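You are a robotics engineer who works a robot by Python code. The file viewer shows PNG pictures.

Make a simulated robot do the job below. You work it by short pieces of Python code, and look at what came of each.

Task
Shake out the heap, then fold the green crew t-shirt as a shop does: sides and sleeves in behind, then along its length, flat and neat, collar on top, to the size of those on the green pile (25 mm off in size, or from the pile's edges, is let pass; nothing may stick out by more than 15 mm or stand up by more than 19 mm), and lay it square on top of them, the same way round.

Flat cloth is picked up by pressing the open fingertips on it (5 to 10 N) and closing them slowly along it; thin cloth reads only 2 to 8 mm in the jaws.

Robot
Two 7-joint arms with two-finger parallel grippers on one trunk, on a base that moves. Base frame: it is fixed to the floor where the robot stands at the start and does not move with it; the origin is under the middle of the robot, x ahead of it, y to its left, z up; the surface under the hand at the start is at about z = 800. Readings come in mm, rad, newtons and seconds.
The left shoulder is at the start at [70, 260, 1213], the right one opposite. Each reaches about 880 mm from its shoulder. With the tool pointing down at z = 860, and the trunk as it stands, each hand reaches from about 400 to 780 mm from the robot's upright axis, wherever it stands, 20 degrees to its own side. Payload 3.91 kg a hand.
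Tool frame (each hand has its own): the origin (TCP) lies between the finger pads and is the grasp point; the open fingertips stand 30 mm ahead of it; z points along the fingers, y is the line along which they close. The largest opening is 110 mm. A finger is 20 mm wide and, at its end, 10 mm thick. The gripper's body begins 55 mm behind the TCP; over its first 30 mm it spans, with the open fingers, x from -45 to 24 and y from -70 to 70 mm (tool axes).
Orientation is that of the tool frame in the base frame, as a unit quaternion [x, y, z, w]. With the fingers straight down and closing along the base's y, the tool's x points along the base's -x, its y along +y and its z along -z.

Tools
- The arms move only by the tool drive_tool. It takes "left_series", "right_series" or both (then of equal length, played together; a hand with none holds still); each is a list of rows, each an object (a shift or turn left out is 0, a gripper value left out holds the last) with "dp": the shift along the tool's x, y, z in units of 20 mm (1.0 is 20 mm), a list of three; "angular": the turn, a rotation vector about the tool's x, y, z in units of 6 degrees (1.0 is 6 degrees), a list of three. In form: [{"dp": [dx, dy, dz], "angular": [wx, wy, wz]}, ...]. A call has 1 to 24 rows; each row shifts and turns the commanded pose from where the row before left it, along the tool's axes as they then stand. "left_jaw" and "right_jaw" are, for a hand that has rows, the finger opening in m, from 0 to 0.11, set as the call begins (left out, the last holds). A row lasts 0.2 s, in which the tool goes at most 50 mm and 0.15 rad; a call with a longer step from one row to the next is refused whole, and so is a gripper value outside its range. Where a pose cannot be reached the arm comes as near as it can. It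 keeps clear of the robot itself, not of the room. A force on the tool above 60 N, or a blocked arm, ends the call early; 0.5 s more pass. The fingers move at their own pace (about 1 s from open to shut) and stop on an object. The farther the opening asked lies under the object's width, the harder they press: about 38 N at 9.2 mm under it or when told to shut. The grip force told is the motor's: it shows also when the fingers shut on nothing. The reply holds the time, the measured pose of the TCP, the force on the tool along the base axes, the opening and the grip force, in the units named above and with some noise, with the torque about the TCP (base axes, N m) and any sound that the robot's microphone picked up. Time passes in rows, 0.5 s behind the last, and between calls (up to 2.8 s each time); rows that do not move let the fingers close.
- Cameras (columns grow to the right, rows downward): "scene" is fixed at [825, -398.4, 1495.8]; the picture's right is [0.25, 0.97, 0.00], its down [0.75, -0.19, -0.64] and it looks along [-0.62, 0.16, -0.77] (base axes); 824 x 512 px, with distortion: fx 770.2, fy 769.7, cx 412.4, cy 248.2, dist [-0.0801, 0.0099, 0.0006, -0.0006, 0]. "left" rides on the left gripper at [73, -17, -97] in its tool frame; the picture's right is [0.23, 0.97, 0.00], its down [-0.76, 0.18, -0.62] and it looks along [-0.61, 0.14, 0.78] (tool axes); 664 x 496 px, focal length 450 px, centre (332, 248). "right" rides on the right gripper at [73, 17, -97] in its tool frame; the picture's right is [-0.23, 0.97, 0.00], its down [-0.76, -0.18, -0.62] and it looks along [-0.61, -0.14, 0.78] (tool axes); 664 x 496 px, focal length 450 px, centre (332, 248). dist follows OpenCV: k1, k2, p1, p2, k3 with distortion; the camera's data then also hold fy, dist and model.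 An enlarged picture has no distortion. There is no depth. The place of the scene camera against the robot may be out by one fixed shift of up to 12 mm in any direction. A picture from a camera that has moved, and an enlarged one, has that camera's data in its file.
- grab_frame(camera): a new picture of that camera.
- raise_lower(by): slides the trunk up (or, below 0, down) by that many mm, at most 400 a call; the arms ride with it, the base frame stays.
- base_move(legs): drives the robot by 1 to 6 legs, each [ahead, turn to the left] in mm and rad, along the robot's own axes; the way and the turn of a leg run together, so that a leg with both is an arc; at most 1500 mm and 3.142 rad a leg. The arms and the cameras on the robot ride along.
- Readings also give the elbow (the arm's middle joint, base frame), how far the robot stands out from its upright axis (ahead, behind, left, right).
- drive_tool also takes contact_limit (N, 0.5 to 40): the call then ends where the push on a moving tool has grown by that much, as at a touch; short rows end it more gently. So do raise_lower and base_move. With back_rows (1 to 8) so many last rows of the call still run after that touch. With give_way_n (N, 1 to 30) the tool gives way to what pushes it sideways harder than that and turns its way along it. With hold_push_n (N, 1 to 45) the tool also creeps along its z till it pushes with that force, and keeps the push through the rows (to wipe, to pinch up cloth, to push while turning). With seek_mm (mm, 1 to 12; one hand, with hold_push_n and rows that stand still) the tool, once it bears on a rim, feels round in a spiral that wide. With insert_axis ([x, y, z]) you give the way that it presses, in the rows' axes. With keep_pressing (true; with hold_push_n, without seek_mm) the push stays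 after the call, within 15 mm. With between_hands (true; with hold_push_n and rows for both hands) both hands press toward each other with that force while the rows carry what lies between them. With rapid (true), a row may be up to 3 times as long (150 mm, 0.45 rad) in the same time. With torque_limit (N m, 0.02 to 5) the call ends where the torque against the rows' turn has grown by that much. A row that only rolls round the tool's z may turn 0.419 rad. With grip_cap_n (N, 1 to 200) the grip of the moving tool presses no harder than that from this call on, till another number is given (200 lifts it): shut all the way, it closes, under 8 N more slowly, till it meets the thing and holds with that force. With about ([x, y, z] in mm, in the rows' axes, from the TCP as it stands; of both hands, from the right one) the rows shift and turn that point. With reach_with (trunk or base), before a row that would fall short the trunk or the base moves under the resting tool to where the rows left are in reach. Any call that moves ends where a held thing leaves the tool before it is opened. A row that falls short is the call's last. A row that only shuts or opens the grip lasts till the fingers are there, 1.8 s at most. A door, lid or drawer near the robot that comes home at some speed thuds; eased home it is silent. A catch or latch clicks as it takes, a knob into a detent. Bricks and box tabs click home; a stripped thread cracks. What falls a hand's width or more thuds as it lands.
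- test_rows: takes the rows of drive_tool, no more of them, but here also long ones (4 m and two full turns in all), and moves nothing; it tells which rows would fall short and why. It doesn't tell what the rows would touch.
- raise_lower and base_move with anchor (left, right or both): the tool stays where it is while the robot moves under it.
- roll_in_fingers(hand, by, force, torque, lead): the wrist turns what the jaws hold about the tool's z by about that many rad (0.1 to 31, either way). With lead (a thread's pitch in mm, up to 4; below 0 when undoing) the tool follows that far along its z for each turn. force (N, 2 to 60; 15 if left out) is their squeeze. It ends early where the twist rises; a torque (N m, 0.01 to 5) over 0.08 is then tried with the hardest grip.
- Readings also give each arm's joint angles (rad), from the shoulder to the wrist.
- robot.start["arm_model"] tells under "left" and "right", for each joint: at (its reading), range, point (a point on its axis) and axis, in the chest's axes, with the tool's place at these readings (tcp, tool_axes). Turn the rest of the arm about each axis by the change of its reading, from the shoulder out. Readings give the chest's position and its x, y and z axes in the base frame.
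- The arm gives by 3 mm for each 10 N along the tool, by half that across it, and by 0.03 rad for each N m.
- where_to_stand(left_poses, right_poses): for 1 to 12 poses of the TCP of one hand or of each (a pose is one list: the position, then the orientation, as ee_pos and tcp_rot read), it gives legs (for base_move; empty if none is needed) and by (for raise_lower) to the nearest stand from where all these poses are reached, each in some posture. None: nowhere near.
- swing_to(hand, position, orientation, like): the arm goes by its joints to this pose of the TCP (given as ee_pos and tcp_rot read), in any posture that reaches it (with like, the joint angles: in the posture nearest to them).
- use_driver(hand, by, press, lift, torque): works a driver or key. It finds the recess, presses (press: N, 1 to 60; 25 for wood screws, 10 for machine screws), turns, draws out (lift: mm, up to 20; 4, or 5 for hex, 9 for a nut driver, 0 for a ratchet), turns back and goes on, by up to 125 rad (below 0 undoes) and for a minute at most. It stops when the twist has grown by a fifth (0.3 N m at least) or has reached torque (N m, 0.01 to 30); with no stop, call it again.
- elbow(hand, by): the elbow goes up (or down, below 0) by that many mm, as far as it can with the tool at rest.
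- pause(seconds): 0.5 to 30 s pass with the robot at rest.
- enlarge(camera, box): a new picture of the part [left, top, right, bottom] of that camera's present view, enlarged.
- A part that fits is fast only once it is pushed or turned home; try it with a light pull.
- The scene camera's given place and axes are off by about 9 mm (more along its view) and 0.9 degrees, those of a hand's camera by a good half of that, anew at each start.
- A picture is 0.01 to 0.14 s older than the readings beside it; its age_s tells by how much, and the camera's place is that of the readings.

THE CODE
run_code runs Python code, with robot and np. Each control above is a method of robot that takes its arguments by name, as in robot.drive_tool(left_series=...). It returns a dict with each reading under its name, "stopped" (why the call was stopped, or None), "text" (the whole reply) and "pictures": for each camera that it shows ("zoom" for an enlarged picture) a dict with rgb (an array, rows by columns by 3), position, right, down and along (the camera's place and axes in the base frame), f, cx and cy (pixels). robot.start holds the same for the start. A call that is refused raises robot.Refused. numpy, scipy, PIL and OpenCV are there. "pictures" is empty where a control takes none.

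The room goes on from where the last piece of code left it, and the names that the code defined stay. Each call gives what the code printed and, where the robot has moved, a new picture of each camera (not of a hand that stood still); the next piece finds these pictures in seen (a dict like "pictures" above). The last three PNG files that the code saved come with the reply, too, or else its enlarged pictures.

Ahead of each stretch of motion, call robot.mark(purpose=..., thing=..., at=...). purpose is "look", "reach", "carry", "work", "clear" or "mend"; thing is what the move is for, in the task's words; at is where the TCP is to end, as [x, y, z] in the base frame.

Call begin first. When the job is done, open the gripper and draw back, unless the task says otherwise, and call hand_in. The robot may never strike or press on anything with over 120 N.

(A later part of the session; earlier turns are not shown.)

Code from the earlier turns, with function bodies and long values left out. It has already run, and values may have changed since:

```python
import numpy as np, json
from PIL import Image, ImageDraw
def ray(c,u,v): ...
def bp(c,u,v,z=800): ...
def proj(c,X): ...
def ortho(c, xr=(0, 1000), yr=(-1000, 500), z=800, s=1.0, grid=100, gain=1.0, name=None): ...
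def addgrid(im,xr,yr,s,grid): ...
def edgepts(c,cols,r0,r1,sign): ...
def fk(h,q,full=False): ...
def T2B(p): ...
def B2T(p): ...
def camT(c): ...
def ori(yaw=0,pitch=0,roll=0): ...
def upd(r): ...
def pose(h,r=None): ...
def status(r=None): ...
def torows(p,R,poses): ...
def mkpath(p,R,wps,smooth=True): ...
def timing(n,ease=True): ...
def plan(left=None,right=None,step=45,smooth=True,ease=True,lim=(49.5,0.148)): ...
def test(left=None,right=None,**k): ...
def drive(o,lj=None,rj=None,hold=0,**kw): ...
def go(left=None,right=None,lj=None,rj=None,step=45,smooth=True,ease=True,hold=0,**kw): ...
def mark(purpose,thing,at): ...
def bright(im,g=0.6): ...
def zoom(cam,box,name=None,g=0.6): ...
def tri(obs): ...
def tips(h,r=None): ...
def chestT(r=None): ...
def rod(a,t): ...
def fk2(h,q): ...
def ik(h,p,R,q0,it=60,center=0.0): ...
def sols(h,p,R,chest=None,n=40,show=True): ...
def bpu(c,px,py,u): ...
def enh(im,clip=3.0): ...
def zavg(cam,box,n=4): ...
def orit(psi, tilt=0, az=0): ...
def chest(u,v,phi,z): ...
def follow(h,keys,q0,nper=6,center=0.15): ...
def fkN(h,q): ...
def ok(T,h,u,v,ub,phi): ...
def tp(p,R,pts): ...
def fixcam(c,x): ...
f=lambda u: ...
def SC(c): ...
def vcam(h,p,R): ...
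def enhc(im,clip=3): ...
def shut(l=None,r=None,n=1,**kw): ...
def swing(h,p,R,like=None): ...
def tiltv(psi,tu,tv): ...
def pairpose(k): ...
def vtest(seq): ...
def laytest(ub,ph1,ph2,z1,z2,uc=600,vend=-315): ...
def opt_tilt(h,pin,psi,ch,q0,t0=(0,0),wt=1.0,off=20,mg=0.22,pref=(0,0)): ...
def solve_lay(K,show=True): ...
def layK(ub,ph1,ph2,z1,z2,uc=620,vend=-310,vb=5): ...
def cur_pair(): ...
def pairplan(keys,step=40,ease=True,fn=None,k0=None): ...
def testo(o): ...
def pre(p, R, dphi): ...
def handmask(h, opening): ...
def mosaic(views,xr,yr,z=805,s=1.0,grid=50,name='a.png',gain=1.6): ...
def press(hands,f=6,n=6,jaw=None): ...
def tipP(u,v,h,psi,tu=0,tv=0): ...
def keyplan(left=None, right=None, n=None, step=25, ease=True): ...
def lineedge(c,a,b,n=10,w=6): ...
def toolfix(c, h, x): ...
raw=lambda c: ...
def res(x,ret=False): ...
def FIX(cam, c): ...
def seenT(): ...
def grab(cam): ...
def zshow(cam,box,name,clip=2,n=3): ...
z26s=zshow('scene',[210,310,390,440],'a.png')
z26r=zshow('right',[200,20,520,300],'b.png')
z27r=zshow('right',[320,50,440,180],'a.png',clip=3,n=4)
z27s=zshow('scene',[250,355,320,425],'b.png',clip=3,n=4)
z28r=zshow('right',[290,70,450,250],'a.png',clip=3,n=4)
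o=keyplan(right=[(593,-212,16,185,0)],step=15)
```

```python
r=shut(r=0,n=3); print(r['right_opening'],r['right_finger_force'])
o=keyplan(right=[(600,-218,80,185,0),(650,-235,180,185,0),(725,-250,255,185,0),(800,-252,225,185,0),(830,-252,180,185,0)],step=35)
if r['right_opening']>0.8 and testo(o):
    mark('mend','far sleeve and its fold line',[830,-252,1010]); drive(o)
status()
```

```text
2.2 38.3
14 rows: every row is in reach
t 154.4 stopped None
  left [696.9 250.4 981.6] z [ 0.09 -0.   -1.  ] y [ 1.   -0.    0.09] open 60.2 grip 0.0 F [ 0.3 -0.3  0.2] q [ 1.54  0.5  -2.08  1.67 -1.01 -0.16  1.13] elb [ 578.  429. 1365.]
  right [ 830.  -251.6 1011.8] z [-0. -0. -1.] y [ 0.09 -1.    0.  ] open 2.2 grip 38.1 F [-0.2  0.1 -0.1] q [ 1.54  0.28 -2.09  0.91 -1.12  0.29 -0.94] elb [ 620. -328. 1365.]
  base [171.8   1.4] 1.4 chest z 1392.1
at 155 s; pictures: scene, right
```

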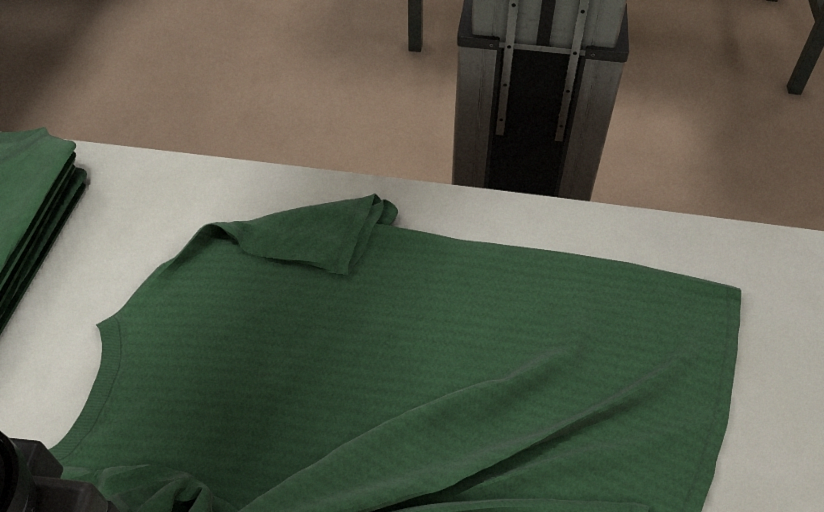

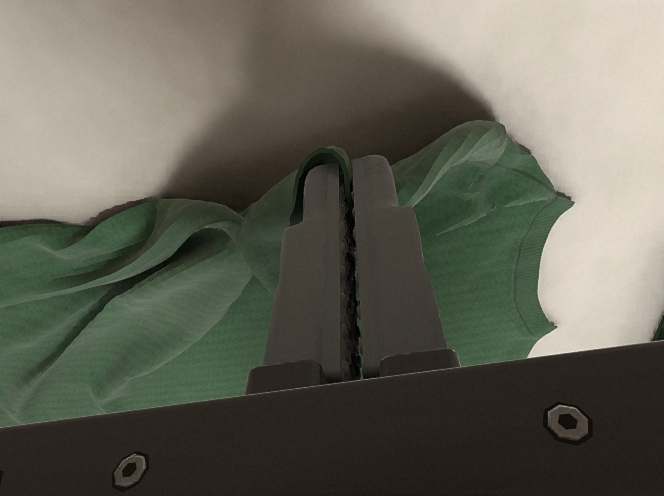

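```python
P30={k:grab(k) for k in ('scene','left','right')}
_=mosaic([(P30['scene'],None,0),(P30['left'],'left',60),(P30['right'],'right',3)],(280,900),(-460,320),z=808,s=1.3,name='a.png')
Image.fromarray(enhc(P30['left']['rgb'],2)).save('b.png')
```

```text
at 155 s; pictures: a.png, b.png
```

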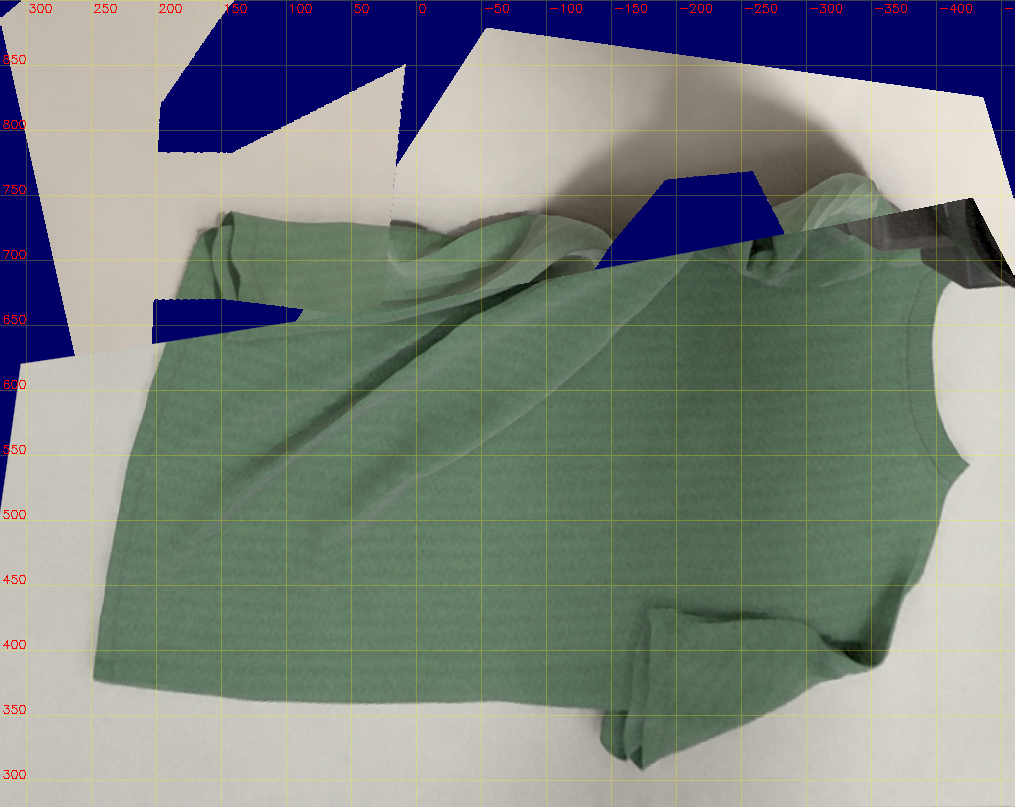

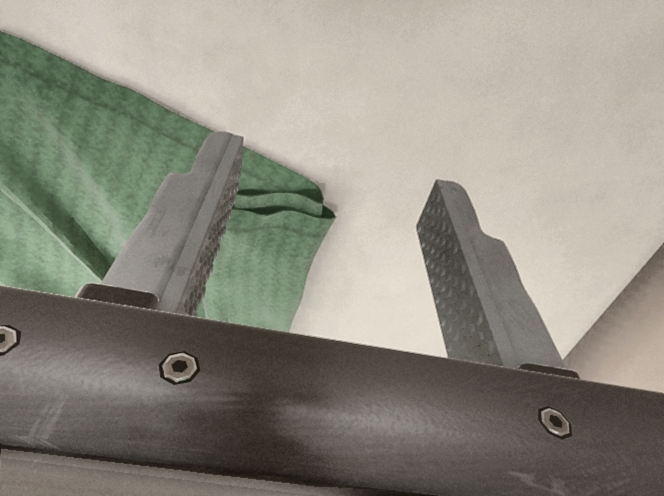

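```python
mark('mend','far hem corner of the t-shirt',[727,132,835])
o=keyplan(left=[(722,160,70,270,0),(727,132,28,270,0)],right=[(822,-250,165,185,0),(815,-248,150,185,0)],step=30)
if testo(o): drive(o,lj=34)
status(); z31=grab('left')
_=mosaic([(z31,'left',34)],(640,790),(40,200),z=808,s=4,grid=20,name='a.png')
```

```text
6 rows: every row is in reach
t 156.4 stopped None
  left [726.5 132.5 859.7] z [-0. -0. -1.] y [ 1. -0. -0.] open 34.2 grip 0.1 F [ 0.3 -0.3  0.1] q [ 1.26  0.06 -2.1   0.98 -0.95  0.02  0.99] elb [ 593.  270. 1262.]
  right [ 814.8 -247.8  982.3] z [ 0.  0. -1.] y [ 0.09 -1.    0.  ] open 2.2 grip 37.8 F [-0.3  0.2  0.4] q [ 1.49  0.31 -2.08  0.96 -1.08  0.23 -0.91] elb [ 617. -335. 1348.]
  base [171.8   1.4] 1.4 chest z 1392.1
at 157 s; pictures: scene, right, left, a.png
```

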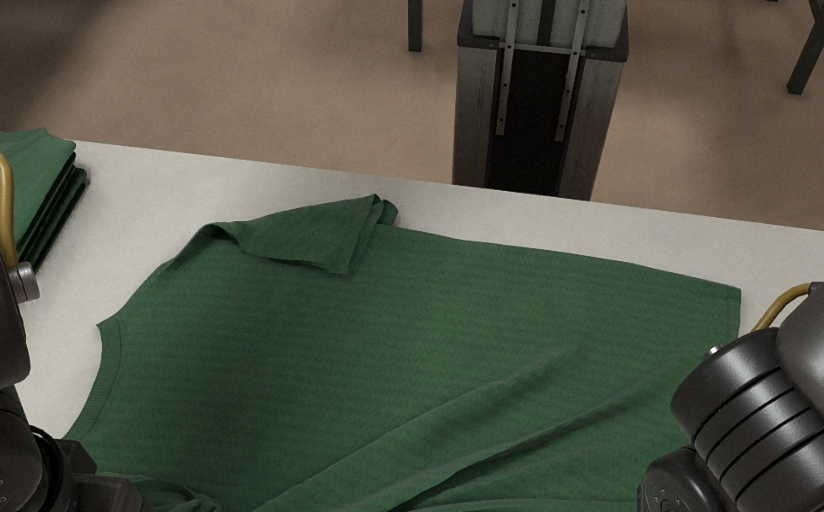

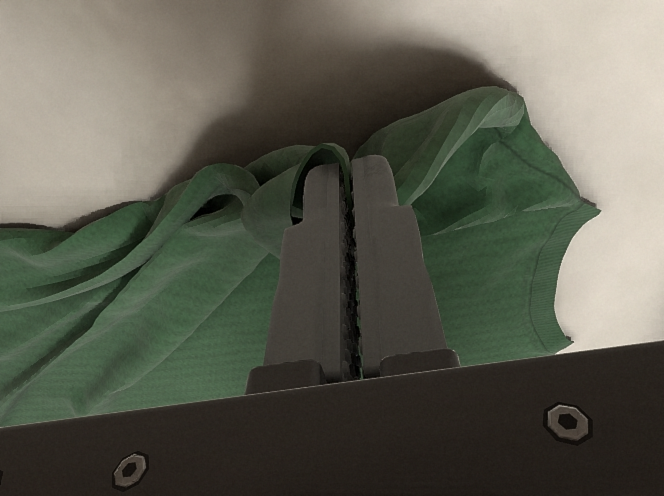

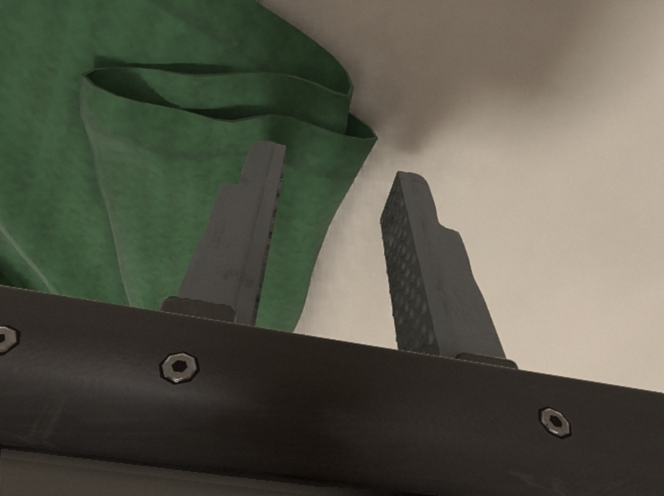

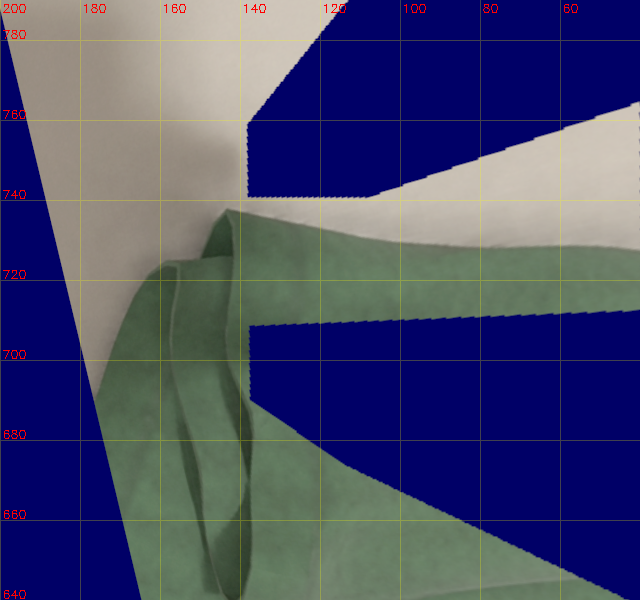

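```python
o=keyplan(left=[(723,127,9,270,0)],step=12); drive(o)
press(['left'],f=5,n=5); r=press(['left'],f=5,n=6,jaw=0); print(r['left_opening'],r['left_finger_force'],pose('left')[0])
o=keyplan(left=[(723,135,12,270,-3),(720,190,15,270,-10),(716,232,12,270,-15)],step=18)
if r['left_opening']>1.5 and testo(o): drive(o)
status()
```

```text
3.2 37.9 [724.04052556 125.99955298 834.5       ]
7 rows: every row is in reach
t 162.4 stopped None
  left [723.8 232.2 841.1] z [-0.26 -0.   -0.97] y [ 0.97 -0.   -0.26] open 3.2 grip 37.5 F [ 0.4 -1.6  0.7] q [ 1.18  0.   -2.34  0.46 -1.04  0.59  0.66] elb [ 579.  251. 1228.]
  right [ 815.1 -248.1  982. ] z [-0.  0. -1.] y [ 0.09 -1.   -0.  ] open 2.2 grip 38.0 F [-0.5  1.2 -0.2] q [ 1.49  0.31 -2.08  0.96 -1.08  0.23 -0.91] elb [ 616. -336. 1348.]
  base [171.8   1.4] 1.4 chest z 1392.2
at 163 s; pictures: scene, left
```

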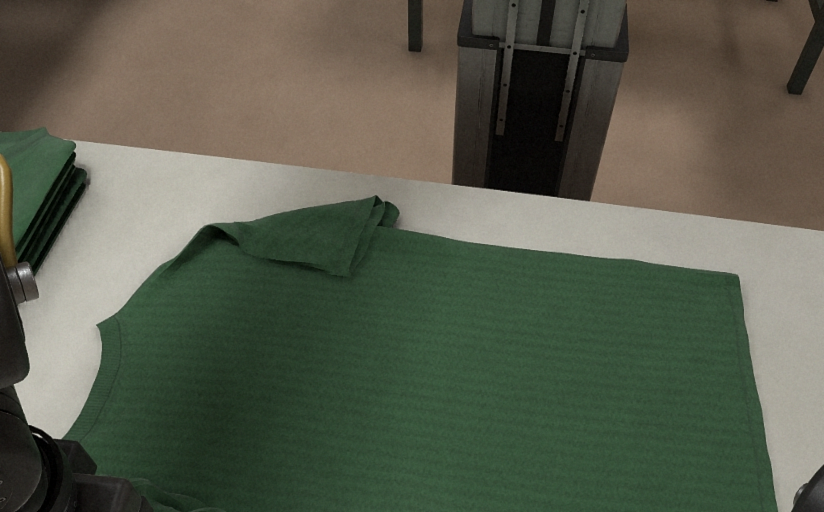

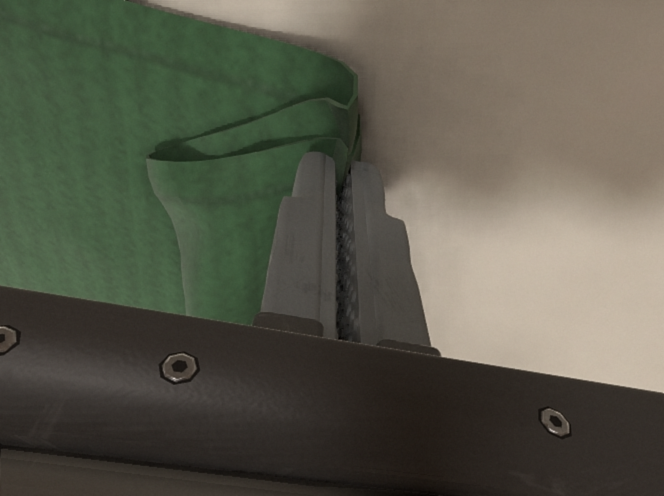

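```python
mark('work','fold the far side and sleeve in behind',[520,-258,850])
o=keyplan(right=[(745,-247,160,185,3),(660,-249,135,185,10),(590,-253,80,183,16),(548,-256,30,180,20)],step=28)
if testo(o): drive(o)
status(); P32={k:grab(k) for k in ('scene','left','right')}
_=mosaic([(P32['scene'],None,0),(P32['left'],'left',3)],(280,800),(-460,320),z=808,s=1.3,name='a.png')
```

```text
12 rows: every row is in reach
t 165.9 stopped None
  left [723.8 232.7 840.9] z [-0.26 -0.   -0.97] y [ 0.97 -0.   -0.26] open 3.2 grip 38.4 F [-0.  -2.3  0.5] q [ 1.18 -0.   -2.34  0.46 -1.03  0.59  0.66] elb [ 579.  249. 1227.]
  right [ 538.  -255.3  859.9] z [ 0.35 -0.   -0.94] y [-0. -1.  0.] open 2.2 grip 38.2 F [0.8 2.3 0.4] q [ 1.08  0.72 -2.15  2.02 -0.57 -1.01 -0.61] elb [ 510. -480. 1235.]
  base [171.8   1.4] 1.4 chest z 1392.5
at 166 s; pictures: scene, right, a.png
```

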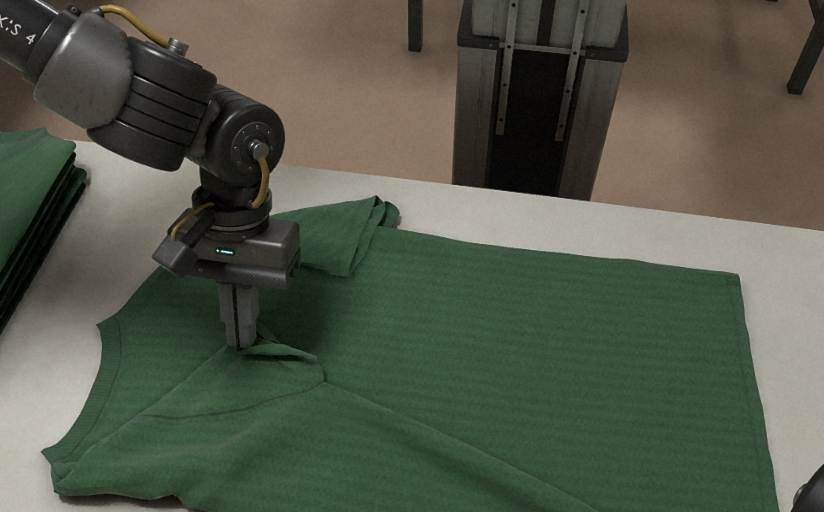

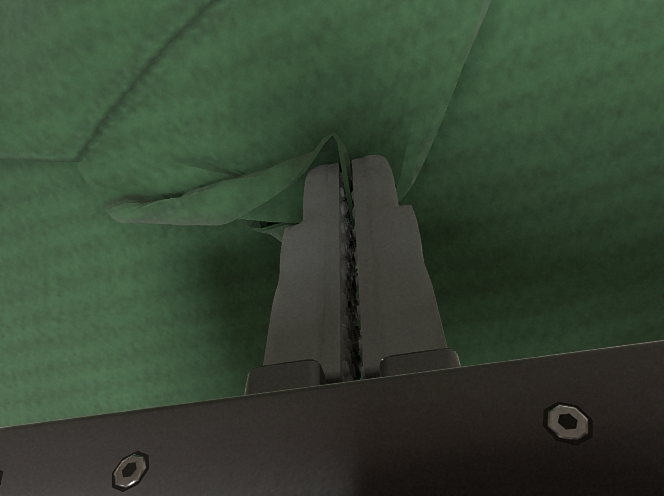

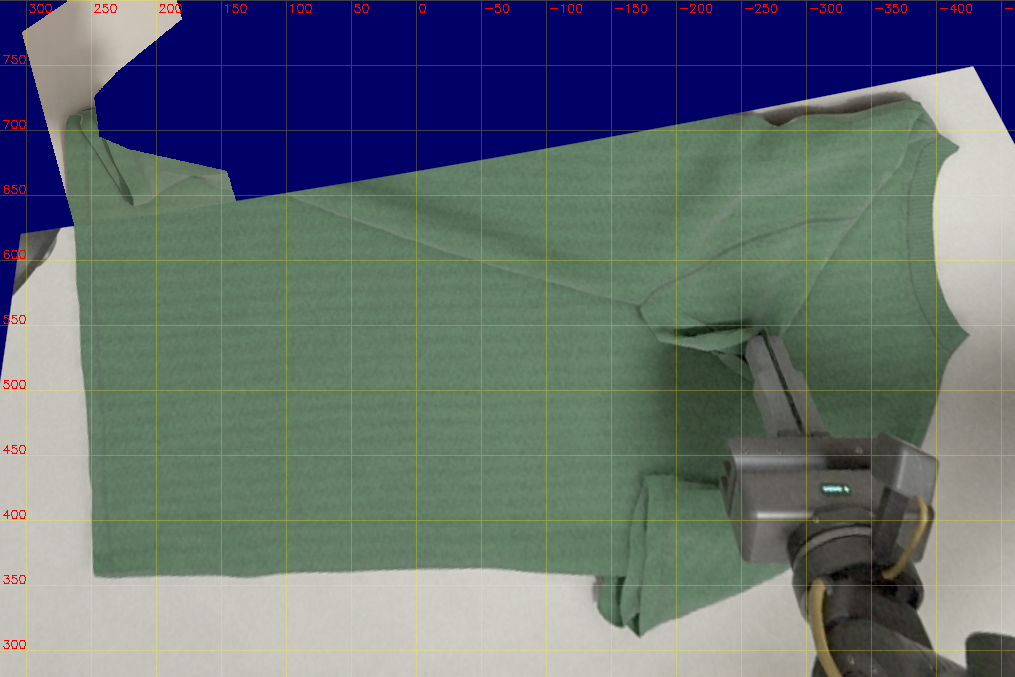

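```python
z33=zshow('scene',[100,310,400,512],'a.png')
mark('mend','far sleeve and its fold line',[900,-172,920])
o=keyplan(right=[(580,-215,70,180,15),(650,-185,145,180,8),(740,-172,175,180,3),(830,-170,150,180,3),(898,-170,90,180,12)],step=30)
if testo(o): drive(o)
status()
```

```text
16 rows: every row is in reach
t 170.1 stopped None
  left [723.9 233.  840.9] z [-0.26 -0.   -0.97] y [ 0.97 -0.   -0.26] open 3.2 grip 38.1 F [ 0.6 -0.6  0.6] q [ 1.18 -0.   -2.34  0.46 -1.03  0.59  0.66] elb [ 579.  249. 1227.]
  right [ 892.2 -171.1  921.2] z [ 0.2  -0.   -0.98] y [-0. -1.  0.] open 2.2 grip 37.9 F [-0.6  0.2  0.1] q [ 1.26 -0.11 -2.55  0.24 -0.7   0.58 -0.65] elb [ 595. -189. 1254.]
  base [171.8   1.4] 1.4 chest z 1392.4
at 170 s; pictures: scene, right, a.png
```

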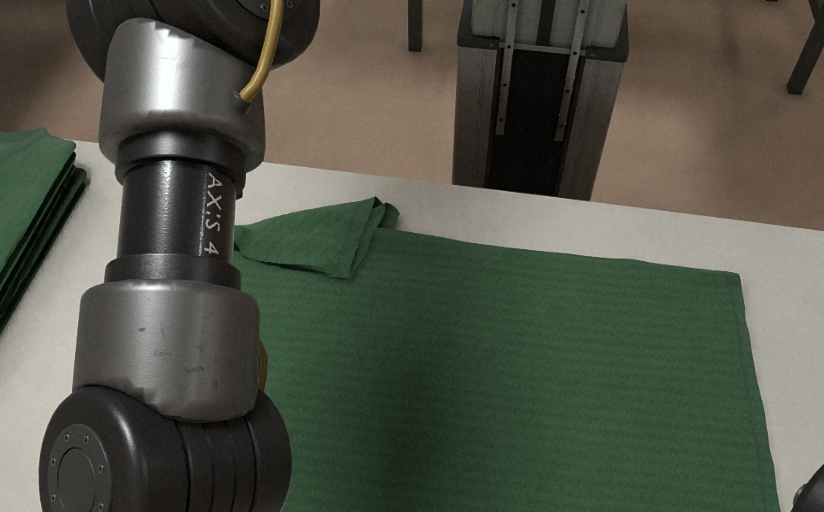

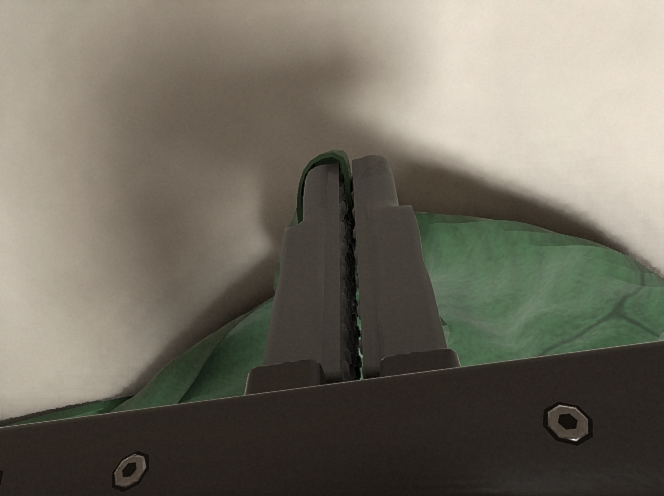

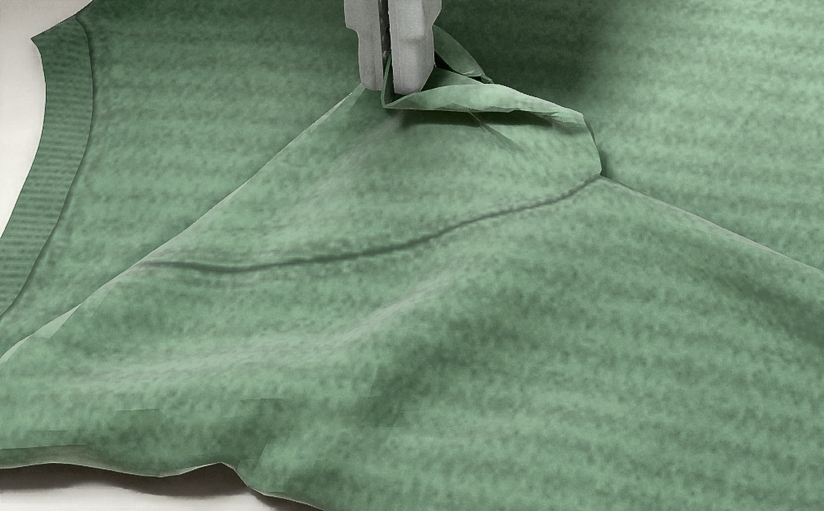

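```python
P34=grab('right')
mark('work','fold the far side and sleeve in behind',[575,-175,850])
o=keyplan(right=[(820,-178,140,180,6),(730,-192,160,180,6),(655,-205,115,180,12),(612,-195,55,180,18)],step=30)
if testo(o): drive(o)
status(); P35={k:grab(k) for k in ('scene','left','right')}
_=mosaic([(P35['scene'],None,0),(P35['right'],'right',3),(P35['left'],'left',3)],(280,800),(-460,320),z=808,s=1.3,name='a.png')
z35=zshow('scene',[30,340,400,512],'b.png')
```

```text
13 rows: every row is in reach
t 173.8 stopped None
  left [723.8 233.1 840.9] z [-0.26  0.   -0.97] y [ 0.97 -0.   -0.26] open 3.2 grip 37.9 F [ 0.6 -0.3  0.1] q [ 1.18 -0.   -2.34  0.46 -1.04  0.59  0.66] elb [ 578.  249. 1227.]
  right [ 602.6 -194.7  884.6] z [ 0.31  0.   -0.95] y [ 0. -1. -0.] open 2.2 grip 38.4 F [-0.   0.5  0.4] q [ 1.18  0.53 -2.01  1.9  -0.93 -0.82 -0.32] elb [ 560. -416. 1249.]
  base [171.8   1.4] 1.4 chest z 1392.6
at 174 s; pictures: scene, right, a.png, b.png
```

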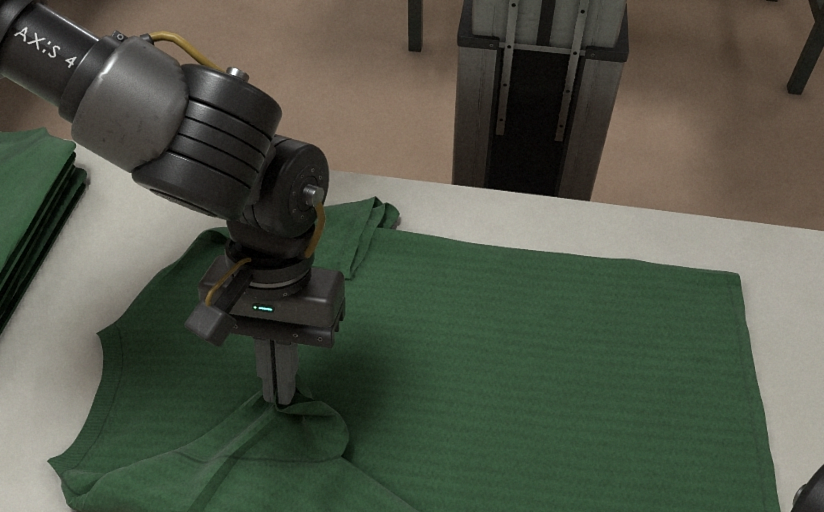

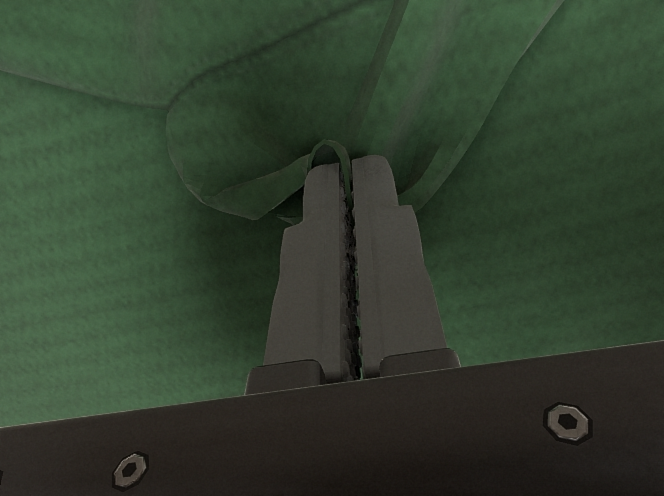

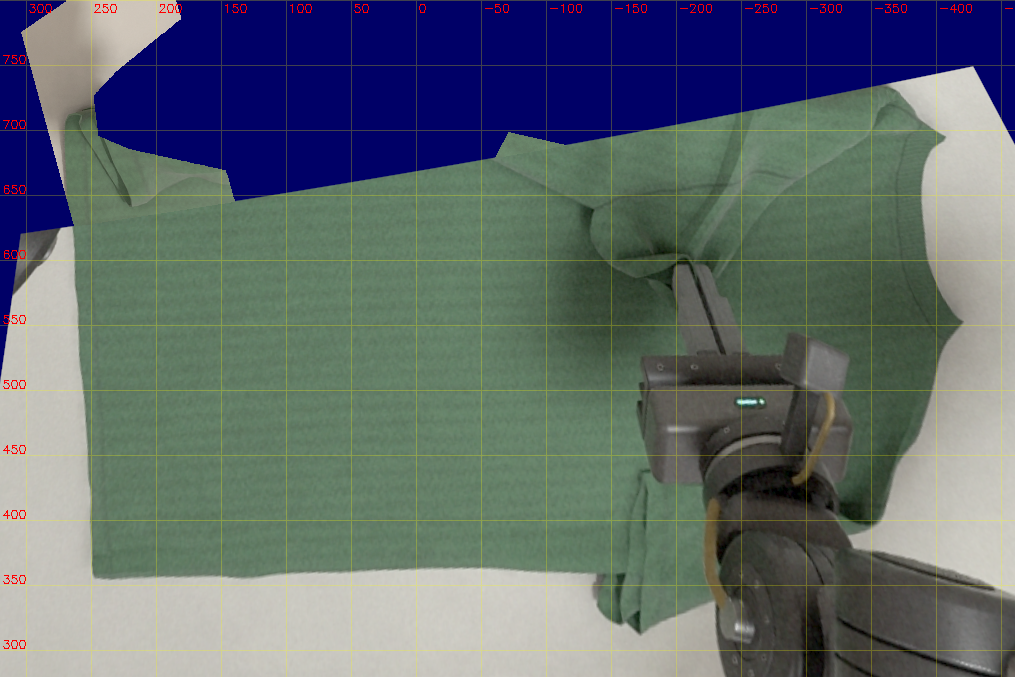

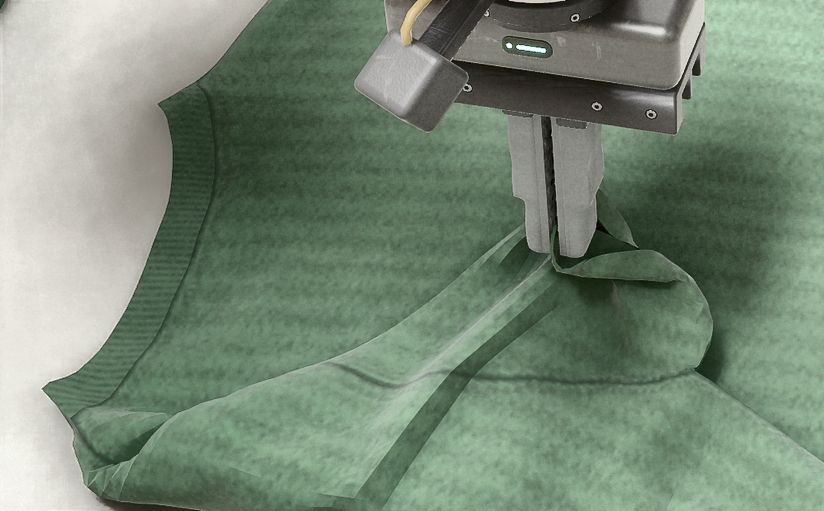

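```python
o=keyplan(left=[(720,230,9,270,-15),(724,229,7,270,-15)],right=[(606,-192,34,180,20),(602,-188,16,180,22)],step=14); drive(o)
mark('clear','far side of the t-shirt',[560,-230,1000])
shut(l=24,r=20)
o=keyplan(left=[(730,229,35,270,-12),(715,250,110,270,0),(700,270,200,270,0)],right=[(594,-188,45,180,20),(580,-225,120,150,5),(590,-300,200,110,0)],step=40)
if testo(o): drive(o,lj=50,rj=70)
status(); P36={k:grab(k) for k in ('scene','left','right')}
_=mosaic([(P36['scene'],None,0),(P36['right'],'right',70),(P36['left'],'left',50)],(280,820),(-460,320),z=808,s=1.3,name='a.png')
z36=zshow('scene',[30,330,400,512],'b.png')
```

```text
14 rows: every row is in reach
t 179.2 stopped None
  left [ 699.6  270.3 1032. ] z [ 0.01 -0.   -1.  ] y [ 1.   -0.    0.01] open 50.2 grip 0.2 F [ 0.4 -0.2 -0.3] q [ 1.55  0.57 -1.89  1.64 -1.24 -0.04  1.05] elb [ 568.  450. 1375.]
  right [ 589.4 -300.9 1031.5] z [ 0.    0.01 -1.  ] y [-0.94 -0.34 -0.  ] open 69.6 grip 0.2 F [-0.   0.1 -0.3] q [ 1.57  0.84 -1.96  2.13 -1.23 -0.21  0.93] elb [ 527. -512. 1380.]
  base [171.8   1.4] 1.4 chest z 1392.7
at 179 s; pictures: scene, right, left, a.png, b.png
```

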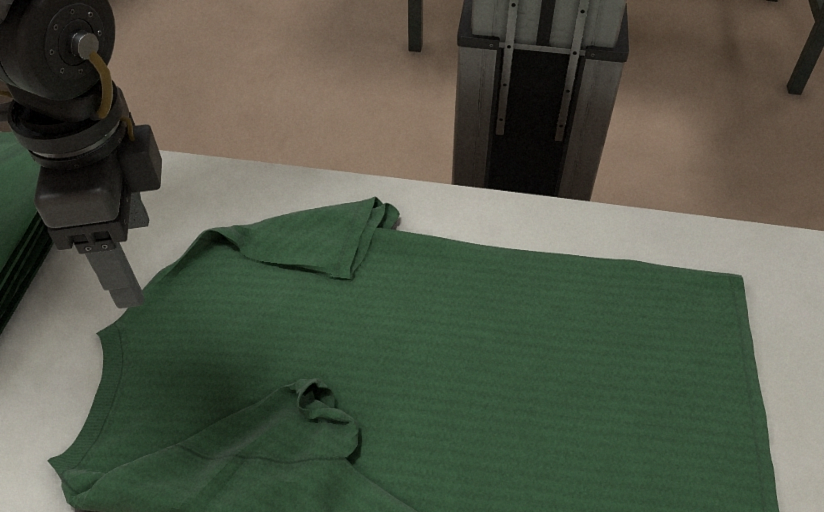

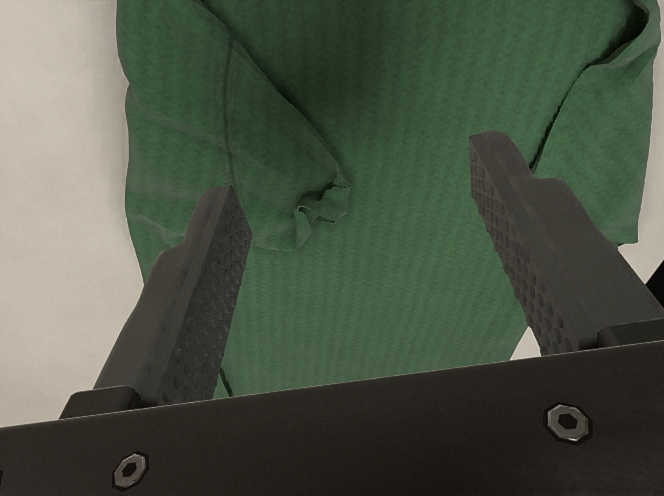

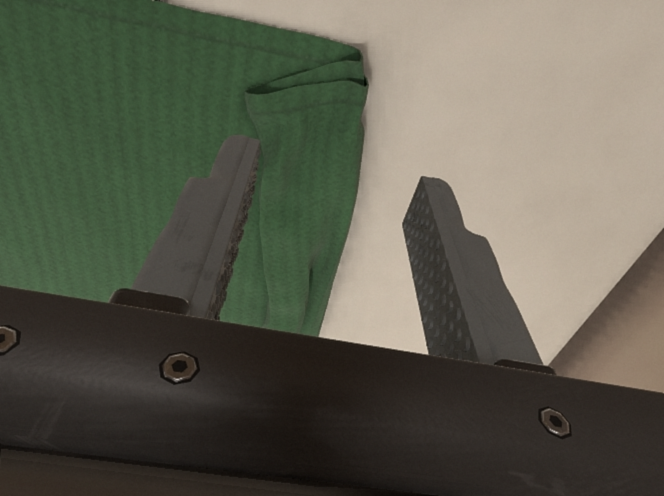

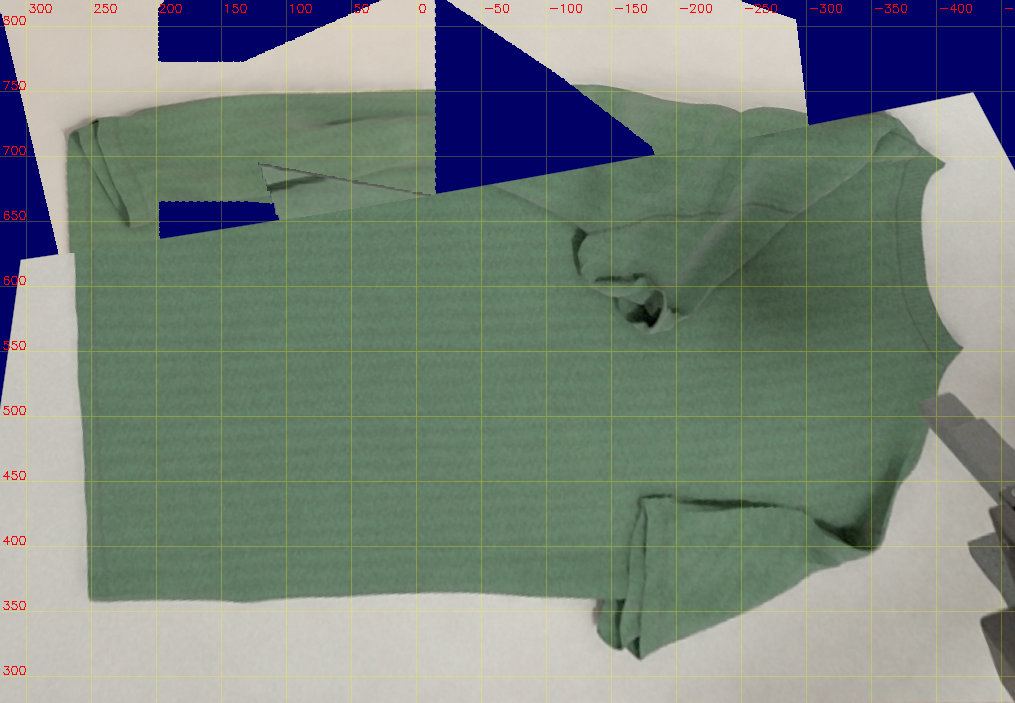

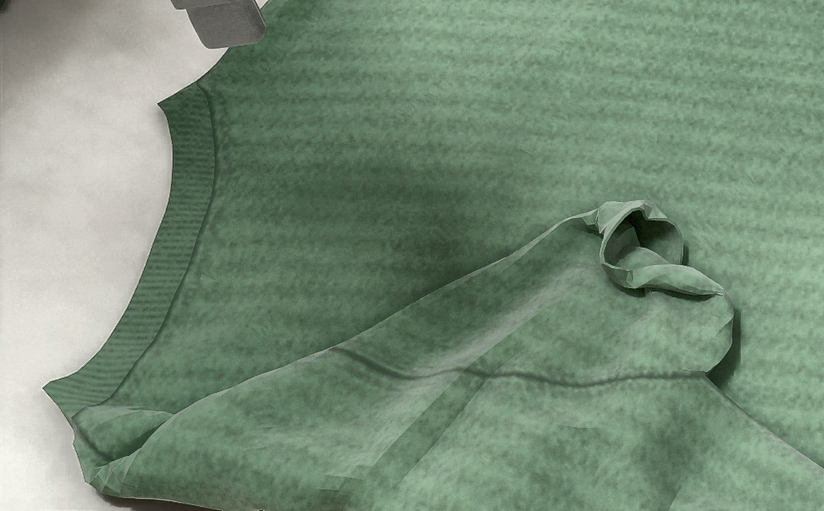

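```python
z37r=zshow('right',[270,160,380,265],'a.png',clip=3,n=4); z37s=zshow('scene',[280,365,380,445],'b.png',clip=3,n=4); z37n=zshow('scene',[190,185,420,300],'c.png',clip=3,n=3)
```

```text
at 179 s; pictures: a.png, b.png, c.png
```

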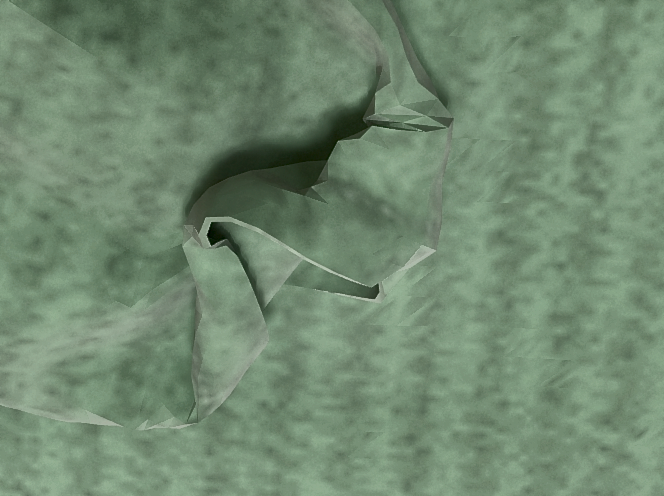

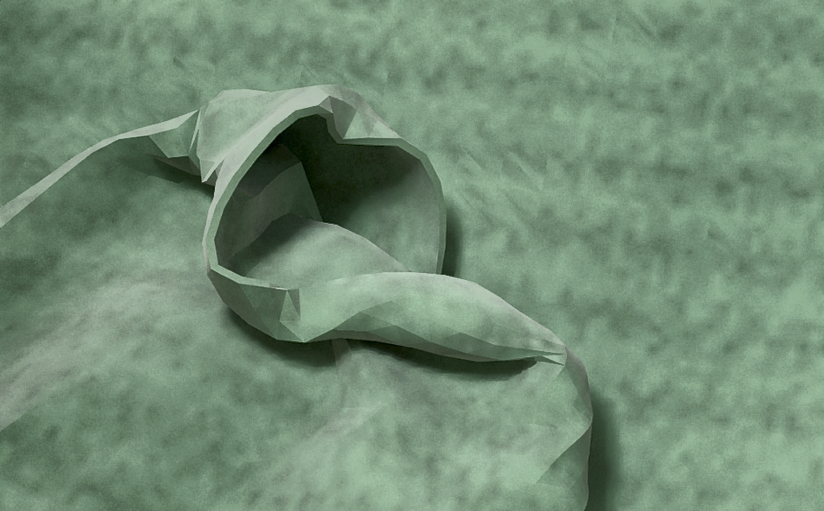

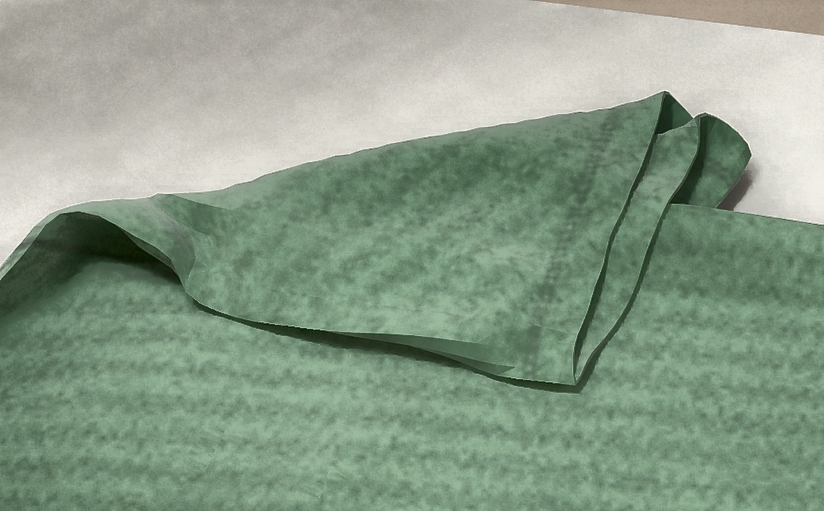

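```python
for a,b in [((205,235),(290,295)),((380,295),(440,200)),((433,248),(335,90)),((367,120),(203,180)),((452,122),(200,110)),((197,422),(565,355)),((215,220),(210,265)),((380,295),(335,95)),((380,295),(335,135)),((433,248),(410,145))]: print(a,b,tri([(z37r,*a),(z37s,*b)]))
print('near cuff corner',[np.round(bp(z37n,577,385,z)) for z in (806,812,818)])
print('near shoulder arch',tri([(z37n,65,213),(P36['right'],648,12)]),'knee',tri([(z37n,197,302),(P36['right'],585,68)]),'outer corner',tri([(z37n,666,92),(P36['right'],637,242)]))
```

```text
(205, 235) (290, 295) (array([ 609.3, -171.1,  827.9]), [0.1, 0.1])
(380, 295) (440, 200) (array([ 580.3, -154.8,  814.5]), [2.9, 2.9])
(433, 248) (335, 90) (array([ 572.4, -173.1,  826.4]), [1.4, 1.4])
(367, 120) (203, 180) (array([ 585.9, -191.1,  817.2]), [1.7, 1.7])
(452, 122) (200, 110) (array([ 573.4, -194. ,  818.4]), [3.2, 3.2])
(197, 422) (565, 355) (array([ 609. , -129. ,  824.7]), [1.1, 1.1])
(215, 220) (210, 265) (array([ 609.1, -181.3,  836.6]), [1.6, 1.6])
(380, 295) (335, 95) (array([ 580.3, -170.3,  838.2]), [0.6, 0.6])
(380, 295) (335, 135) (array([ 582.1, -168.8,  834. ]), [3.1, 3.1])
(433, 248) (410, 145) (array([ 571. , -162.8,  810.7]), [1.8, 1.8])
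near cuff corner [array([ 436., -174.,  806.]), array([ 440., -172.,  812.]), array([ 444., -171.,  818.])]
near shoulder arch (array([ 420.6, -337. ,  836.9]), [0.1, 0.1]) knee (array([ 427.2, -297. ,  810.4]), [0.6, 0.6]) outer corner (array([ 323.2, -168.6,  820.5]), [0.7, 0.7])
at 179 s; pictures: none, as the robot has not moved
```

```python
print('far shoulder junction',np.round(bp(P34,620,310,812)))
o=keyplan(left=[(600,262,170,270,0),(500,250,140,270,0),(430,240,110,270,0),(395,236,85,270,0),(380,234,70,270,0),(374,233,62,270,0)],
          right=[(650,-185,70,110,5),(640,-150,17,110,10),(590,-168,14,110,10),(535,-188,11,110,10),(500,-200,40,100,5),(450,-215,75,90,0)],step=26)
if testo(o):
    mark('work','smooth the far cuff flat',[535,-188,843]); drive(o,lj=34,rj=3)
status(); z38=zshow('scene',[100,250,420,512],'a.png')
```

```text
far shoulder junction [ 772. -294.  812.]
22 rows: every row is in reach
t 184.0 stopped None
  left [373.4 233.  894.5] z [-0.  0. -1.] y [ 1. -0. -0.] open 34.2 grip 0.0 F [ 0.3 -0.2  0.3] q [ 1.06  0.46 -2.21  2.32 -1.22 -0.91  1.83] elb [ 532.  415. 1206.]
  right [ 449.8 -215.7  907.8] z [ 0. -0. -1.] y [-1. -0. -0.] open 2.8 grip 0.1 F [-0.   0.5  0.2] q [ 1.15  0.55 -2.08  2.24 -1.19 -0.72  1.66] elb [ 553. -423. 1241.]
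  base [171.8   1.4] 1.4 chest z 1392.4
at 184 s; pictures: scene, right, left, a.png
```

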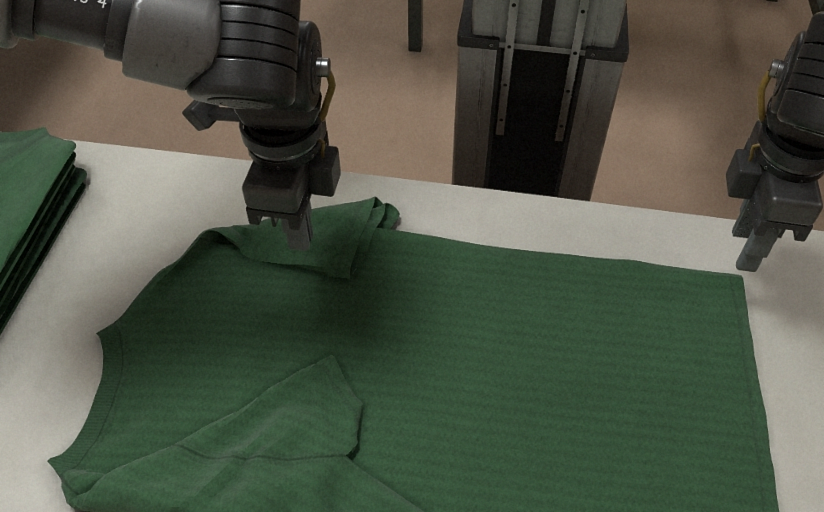

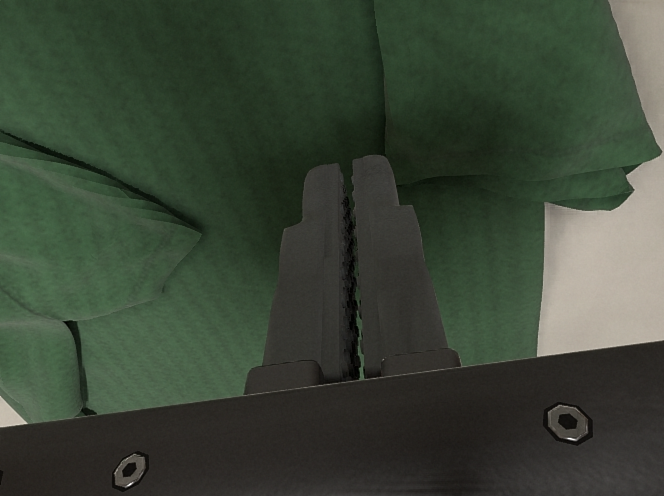

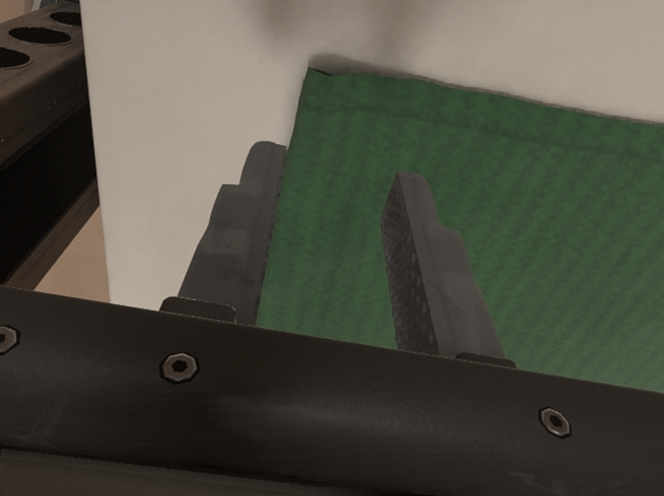

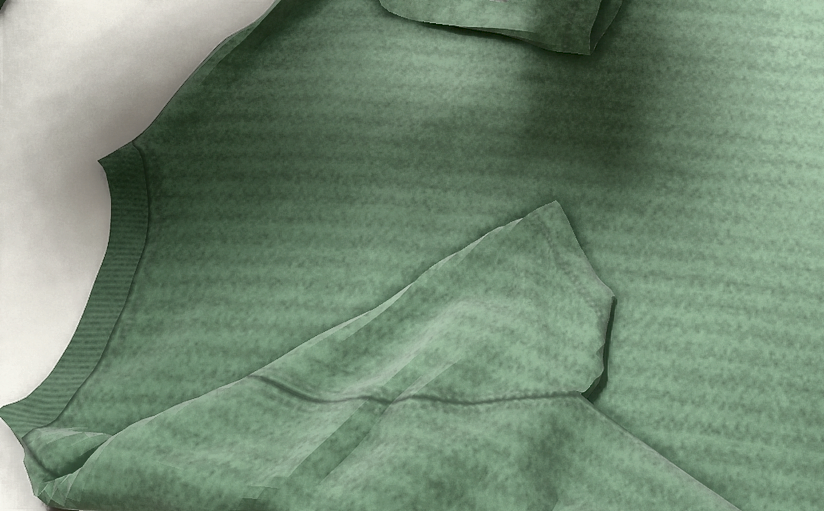

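```python
P38=seenT()
print('hem corner',np.round(bp(P38['left'],[309,283,262],[68,170,300],805)),'sleeve edge',np.round(bp(P38['right'],[385,378,400],[140,60,184],809)))
o=keyplan(left=[(368,235,30,270,0),(367,235,8,270,0)],right=[(438,-190,35,90,0),(434,-186,6,90,0)],step=20)
if testo(o):
    mark('reach','near cuff and near hem corner of the t-shirt',[434,-186,838]); drive(o,lj=28,rj=28)
status(); z39=zshow('right',[230,80,480,280],'a.png',n=2)
```

```text
hem corner [[357. 251. 805.]
 [354. 203. 805.]
 [356. 116. 805.]] sleeve edge [[ 437. -196.  809.]
 [ 435. -231.  809.]
 [ 434. -172.  809.]]
5 rows: every row is in reach
t 185.5 stopped None
  left [367.1 235.  839.3] z [-0. -0. -1.] y [ 1.    0.01 -0.  ] open 28.2 grip 0.1 F [ 0.6 -0.3  0. ] q [ 0.91  0.56 -2.15  2.13 -0.98 -0.95  1.43] elb [ 488.  448. 1174.]
  right [ 434.1 -185.5  837.5] z [-0. -0. -1.] y [-1.  0.  0.] open 27.6 grip 0.1 F [0.1 0.  0.1] q [ 0.99  0.46 -2.09  2.01 -1.04 -0.79  1.5 ] elb [ 534. -394. 1187.]
  base [171.8   1.4] 1.4 chest z 1392.5
at 186 s; pictures: scene, right, left, a.png
```

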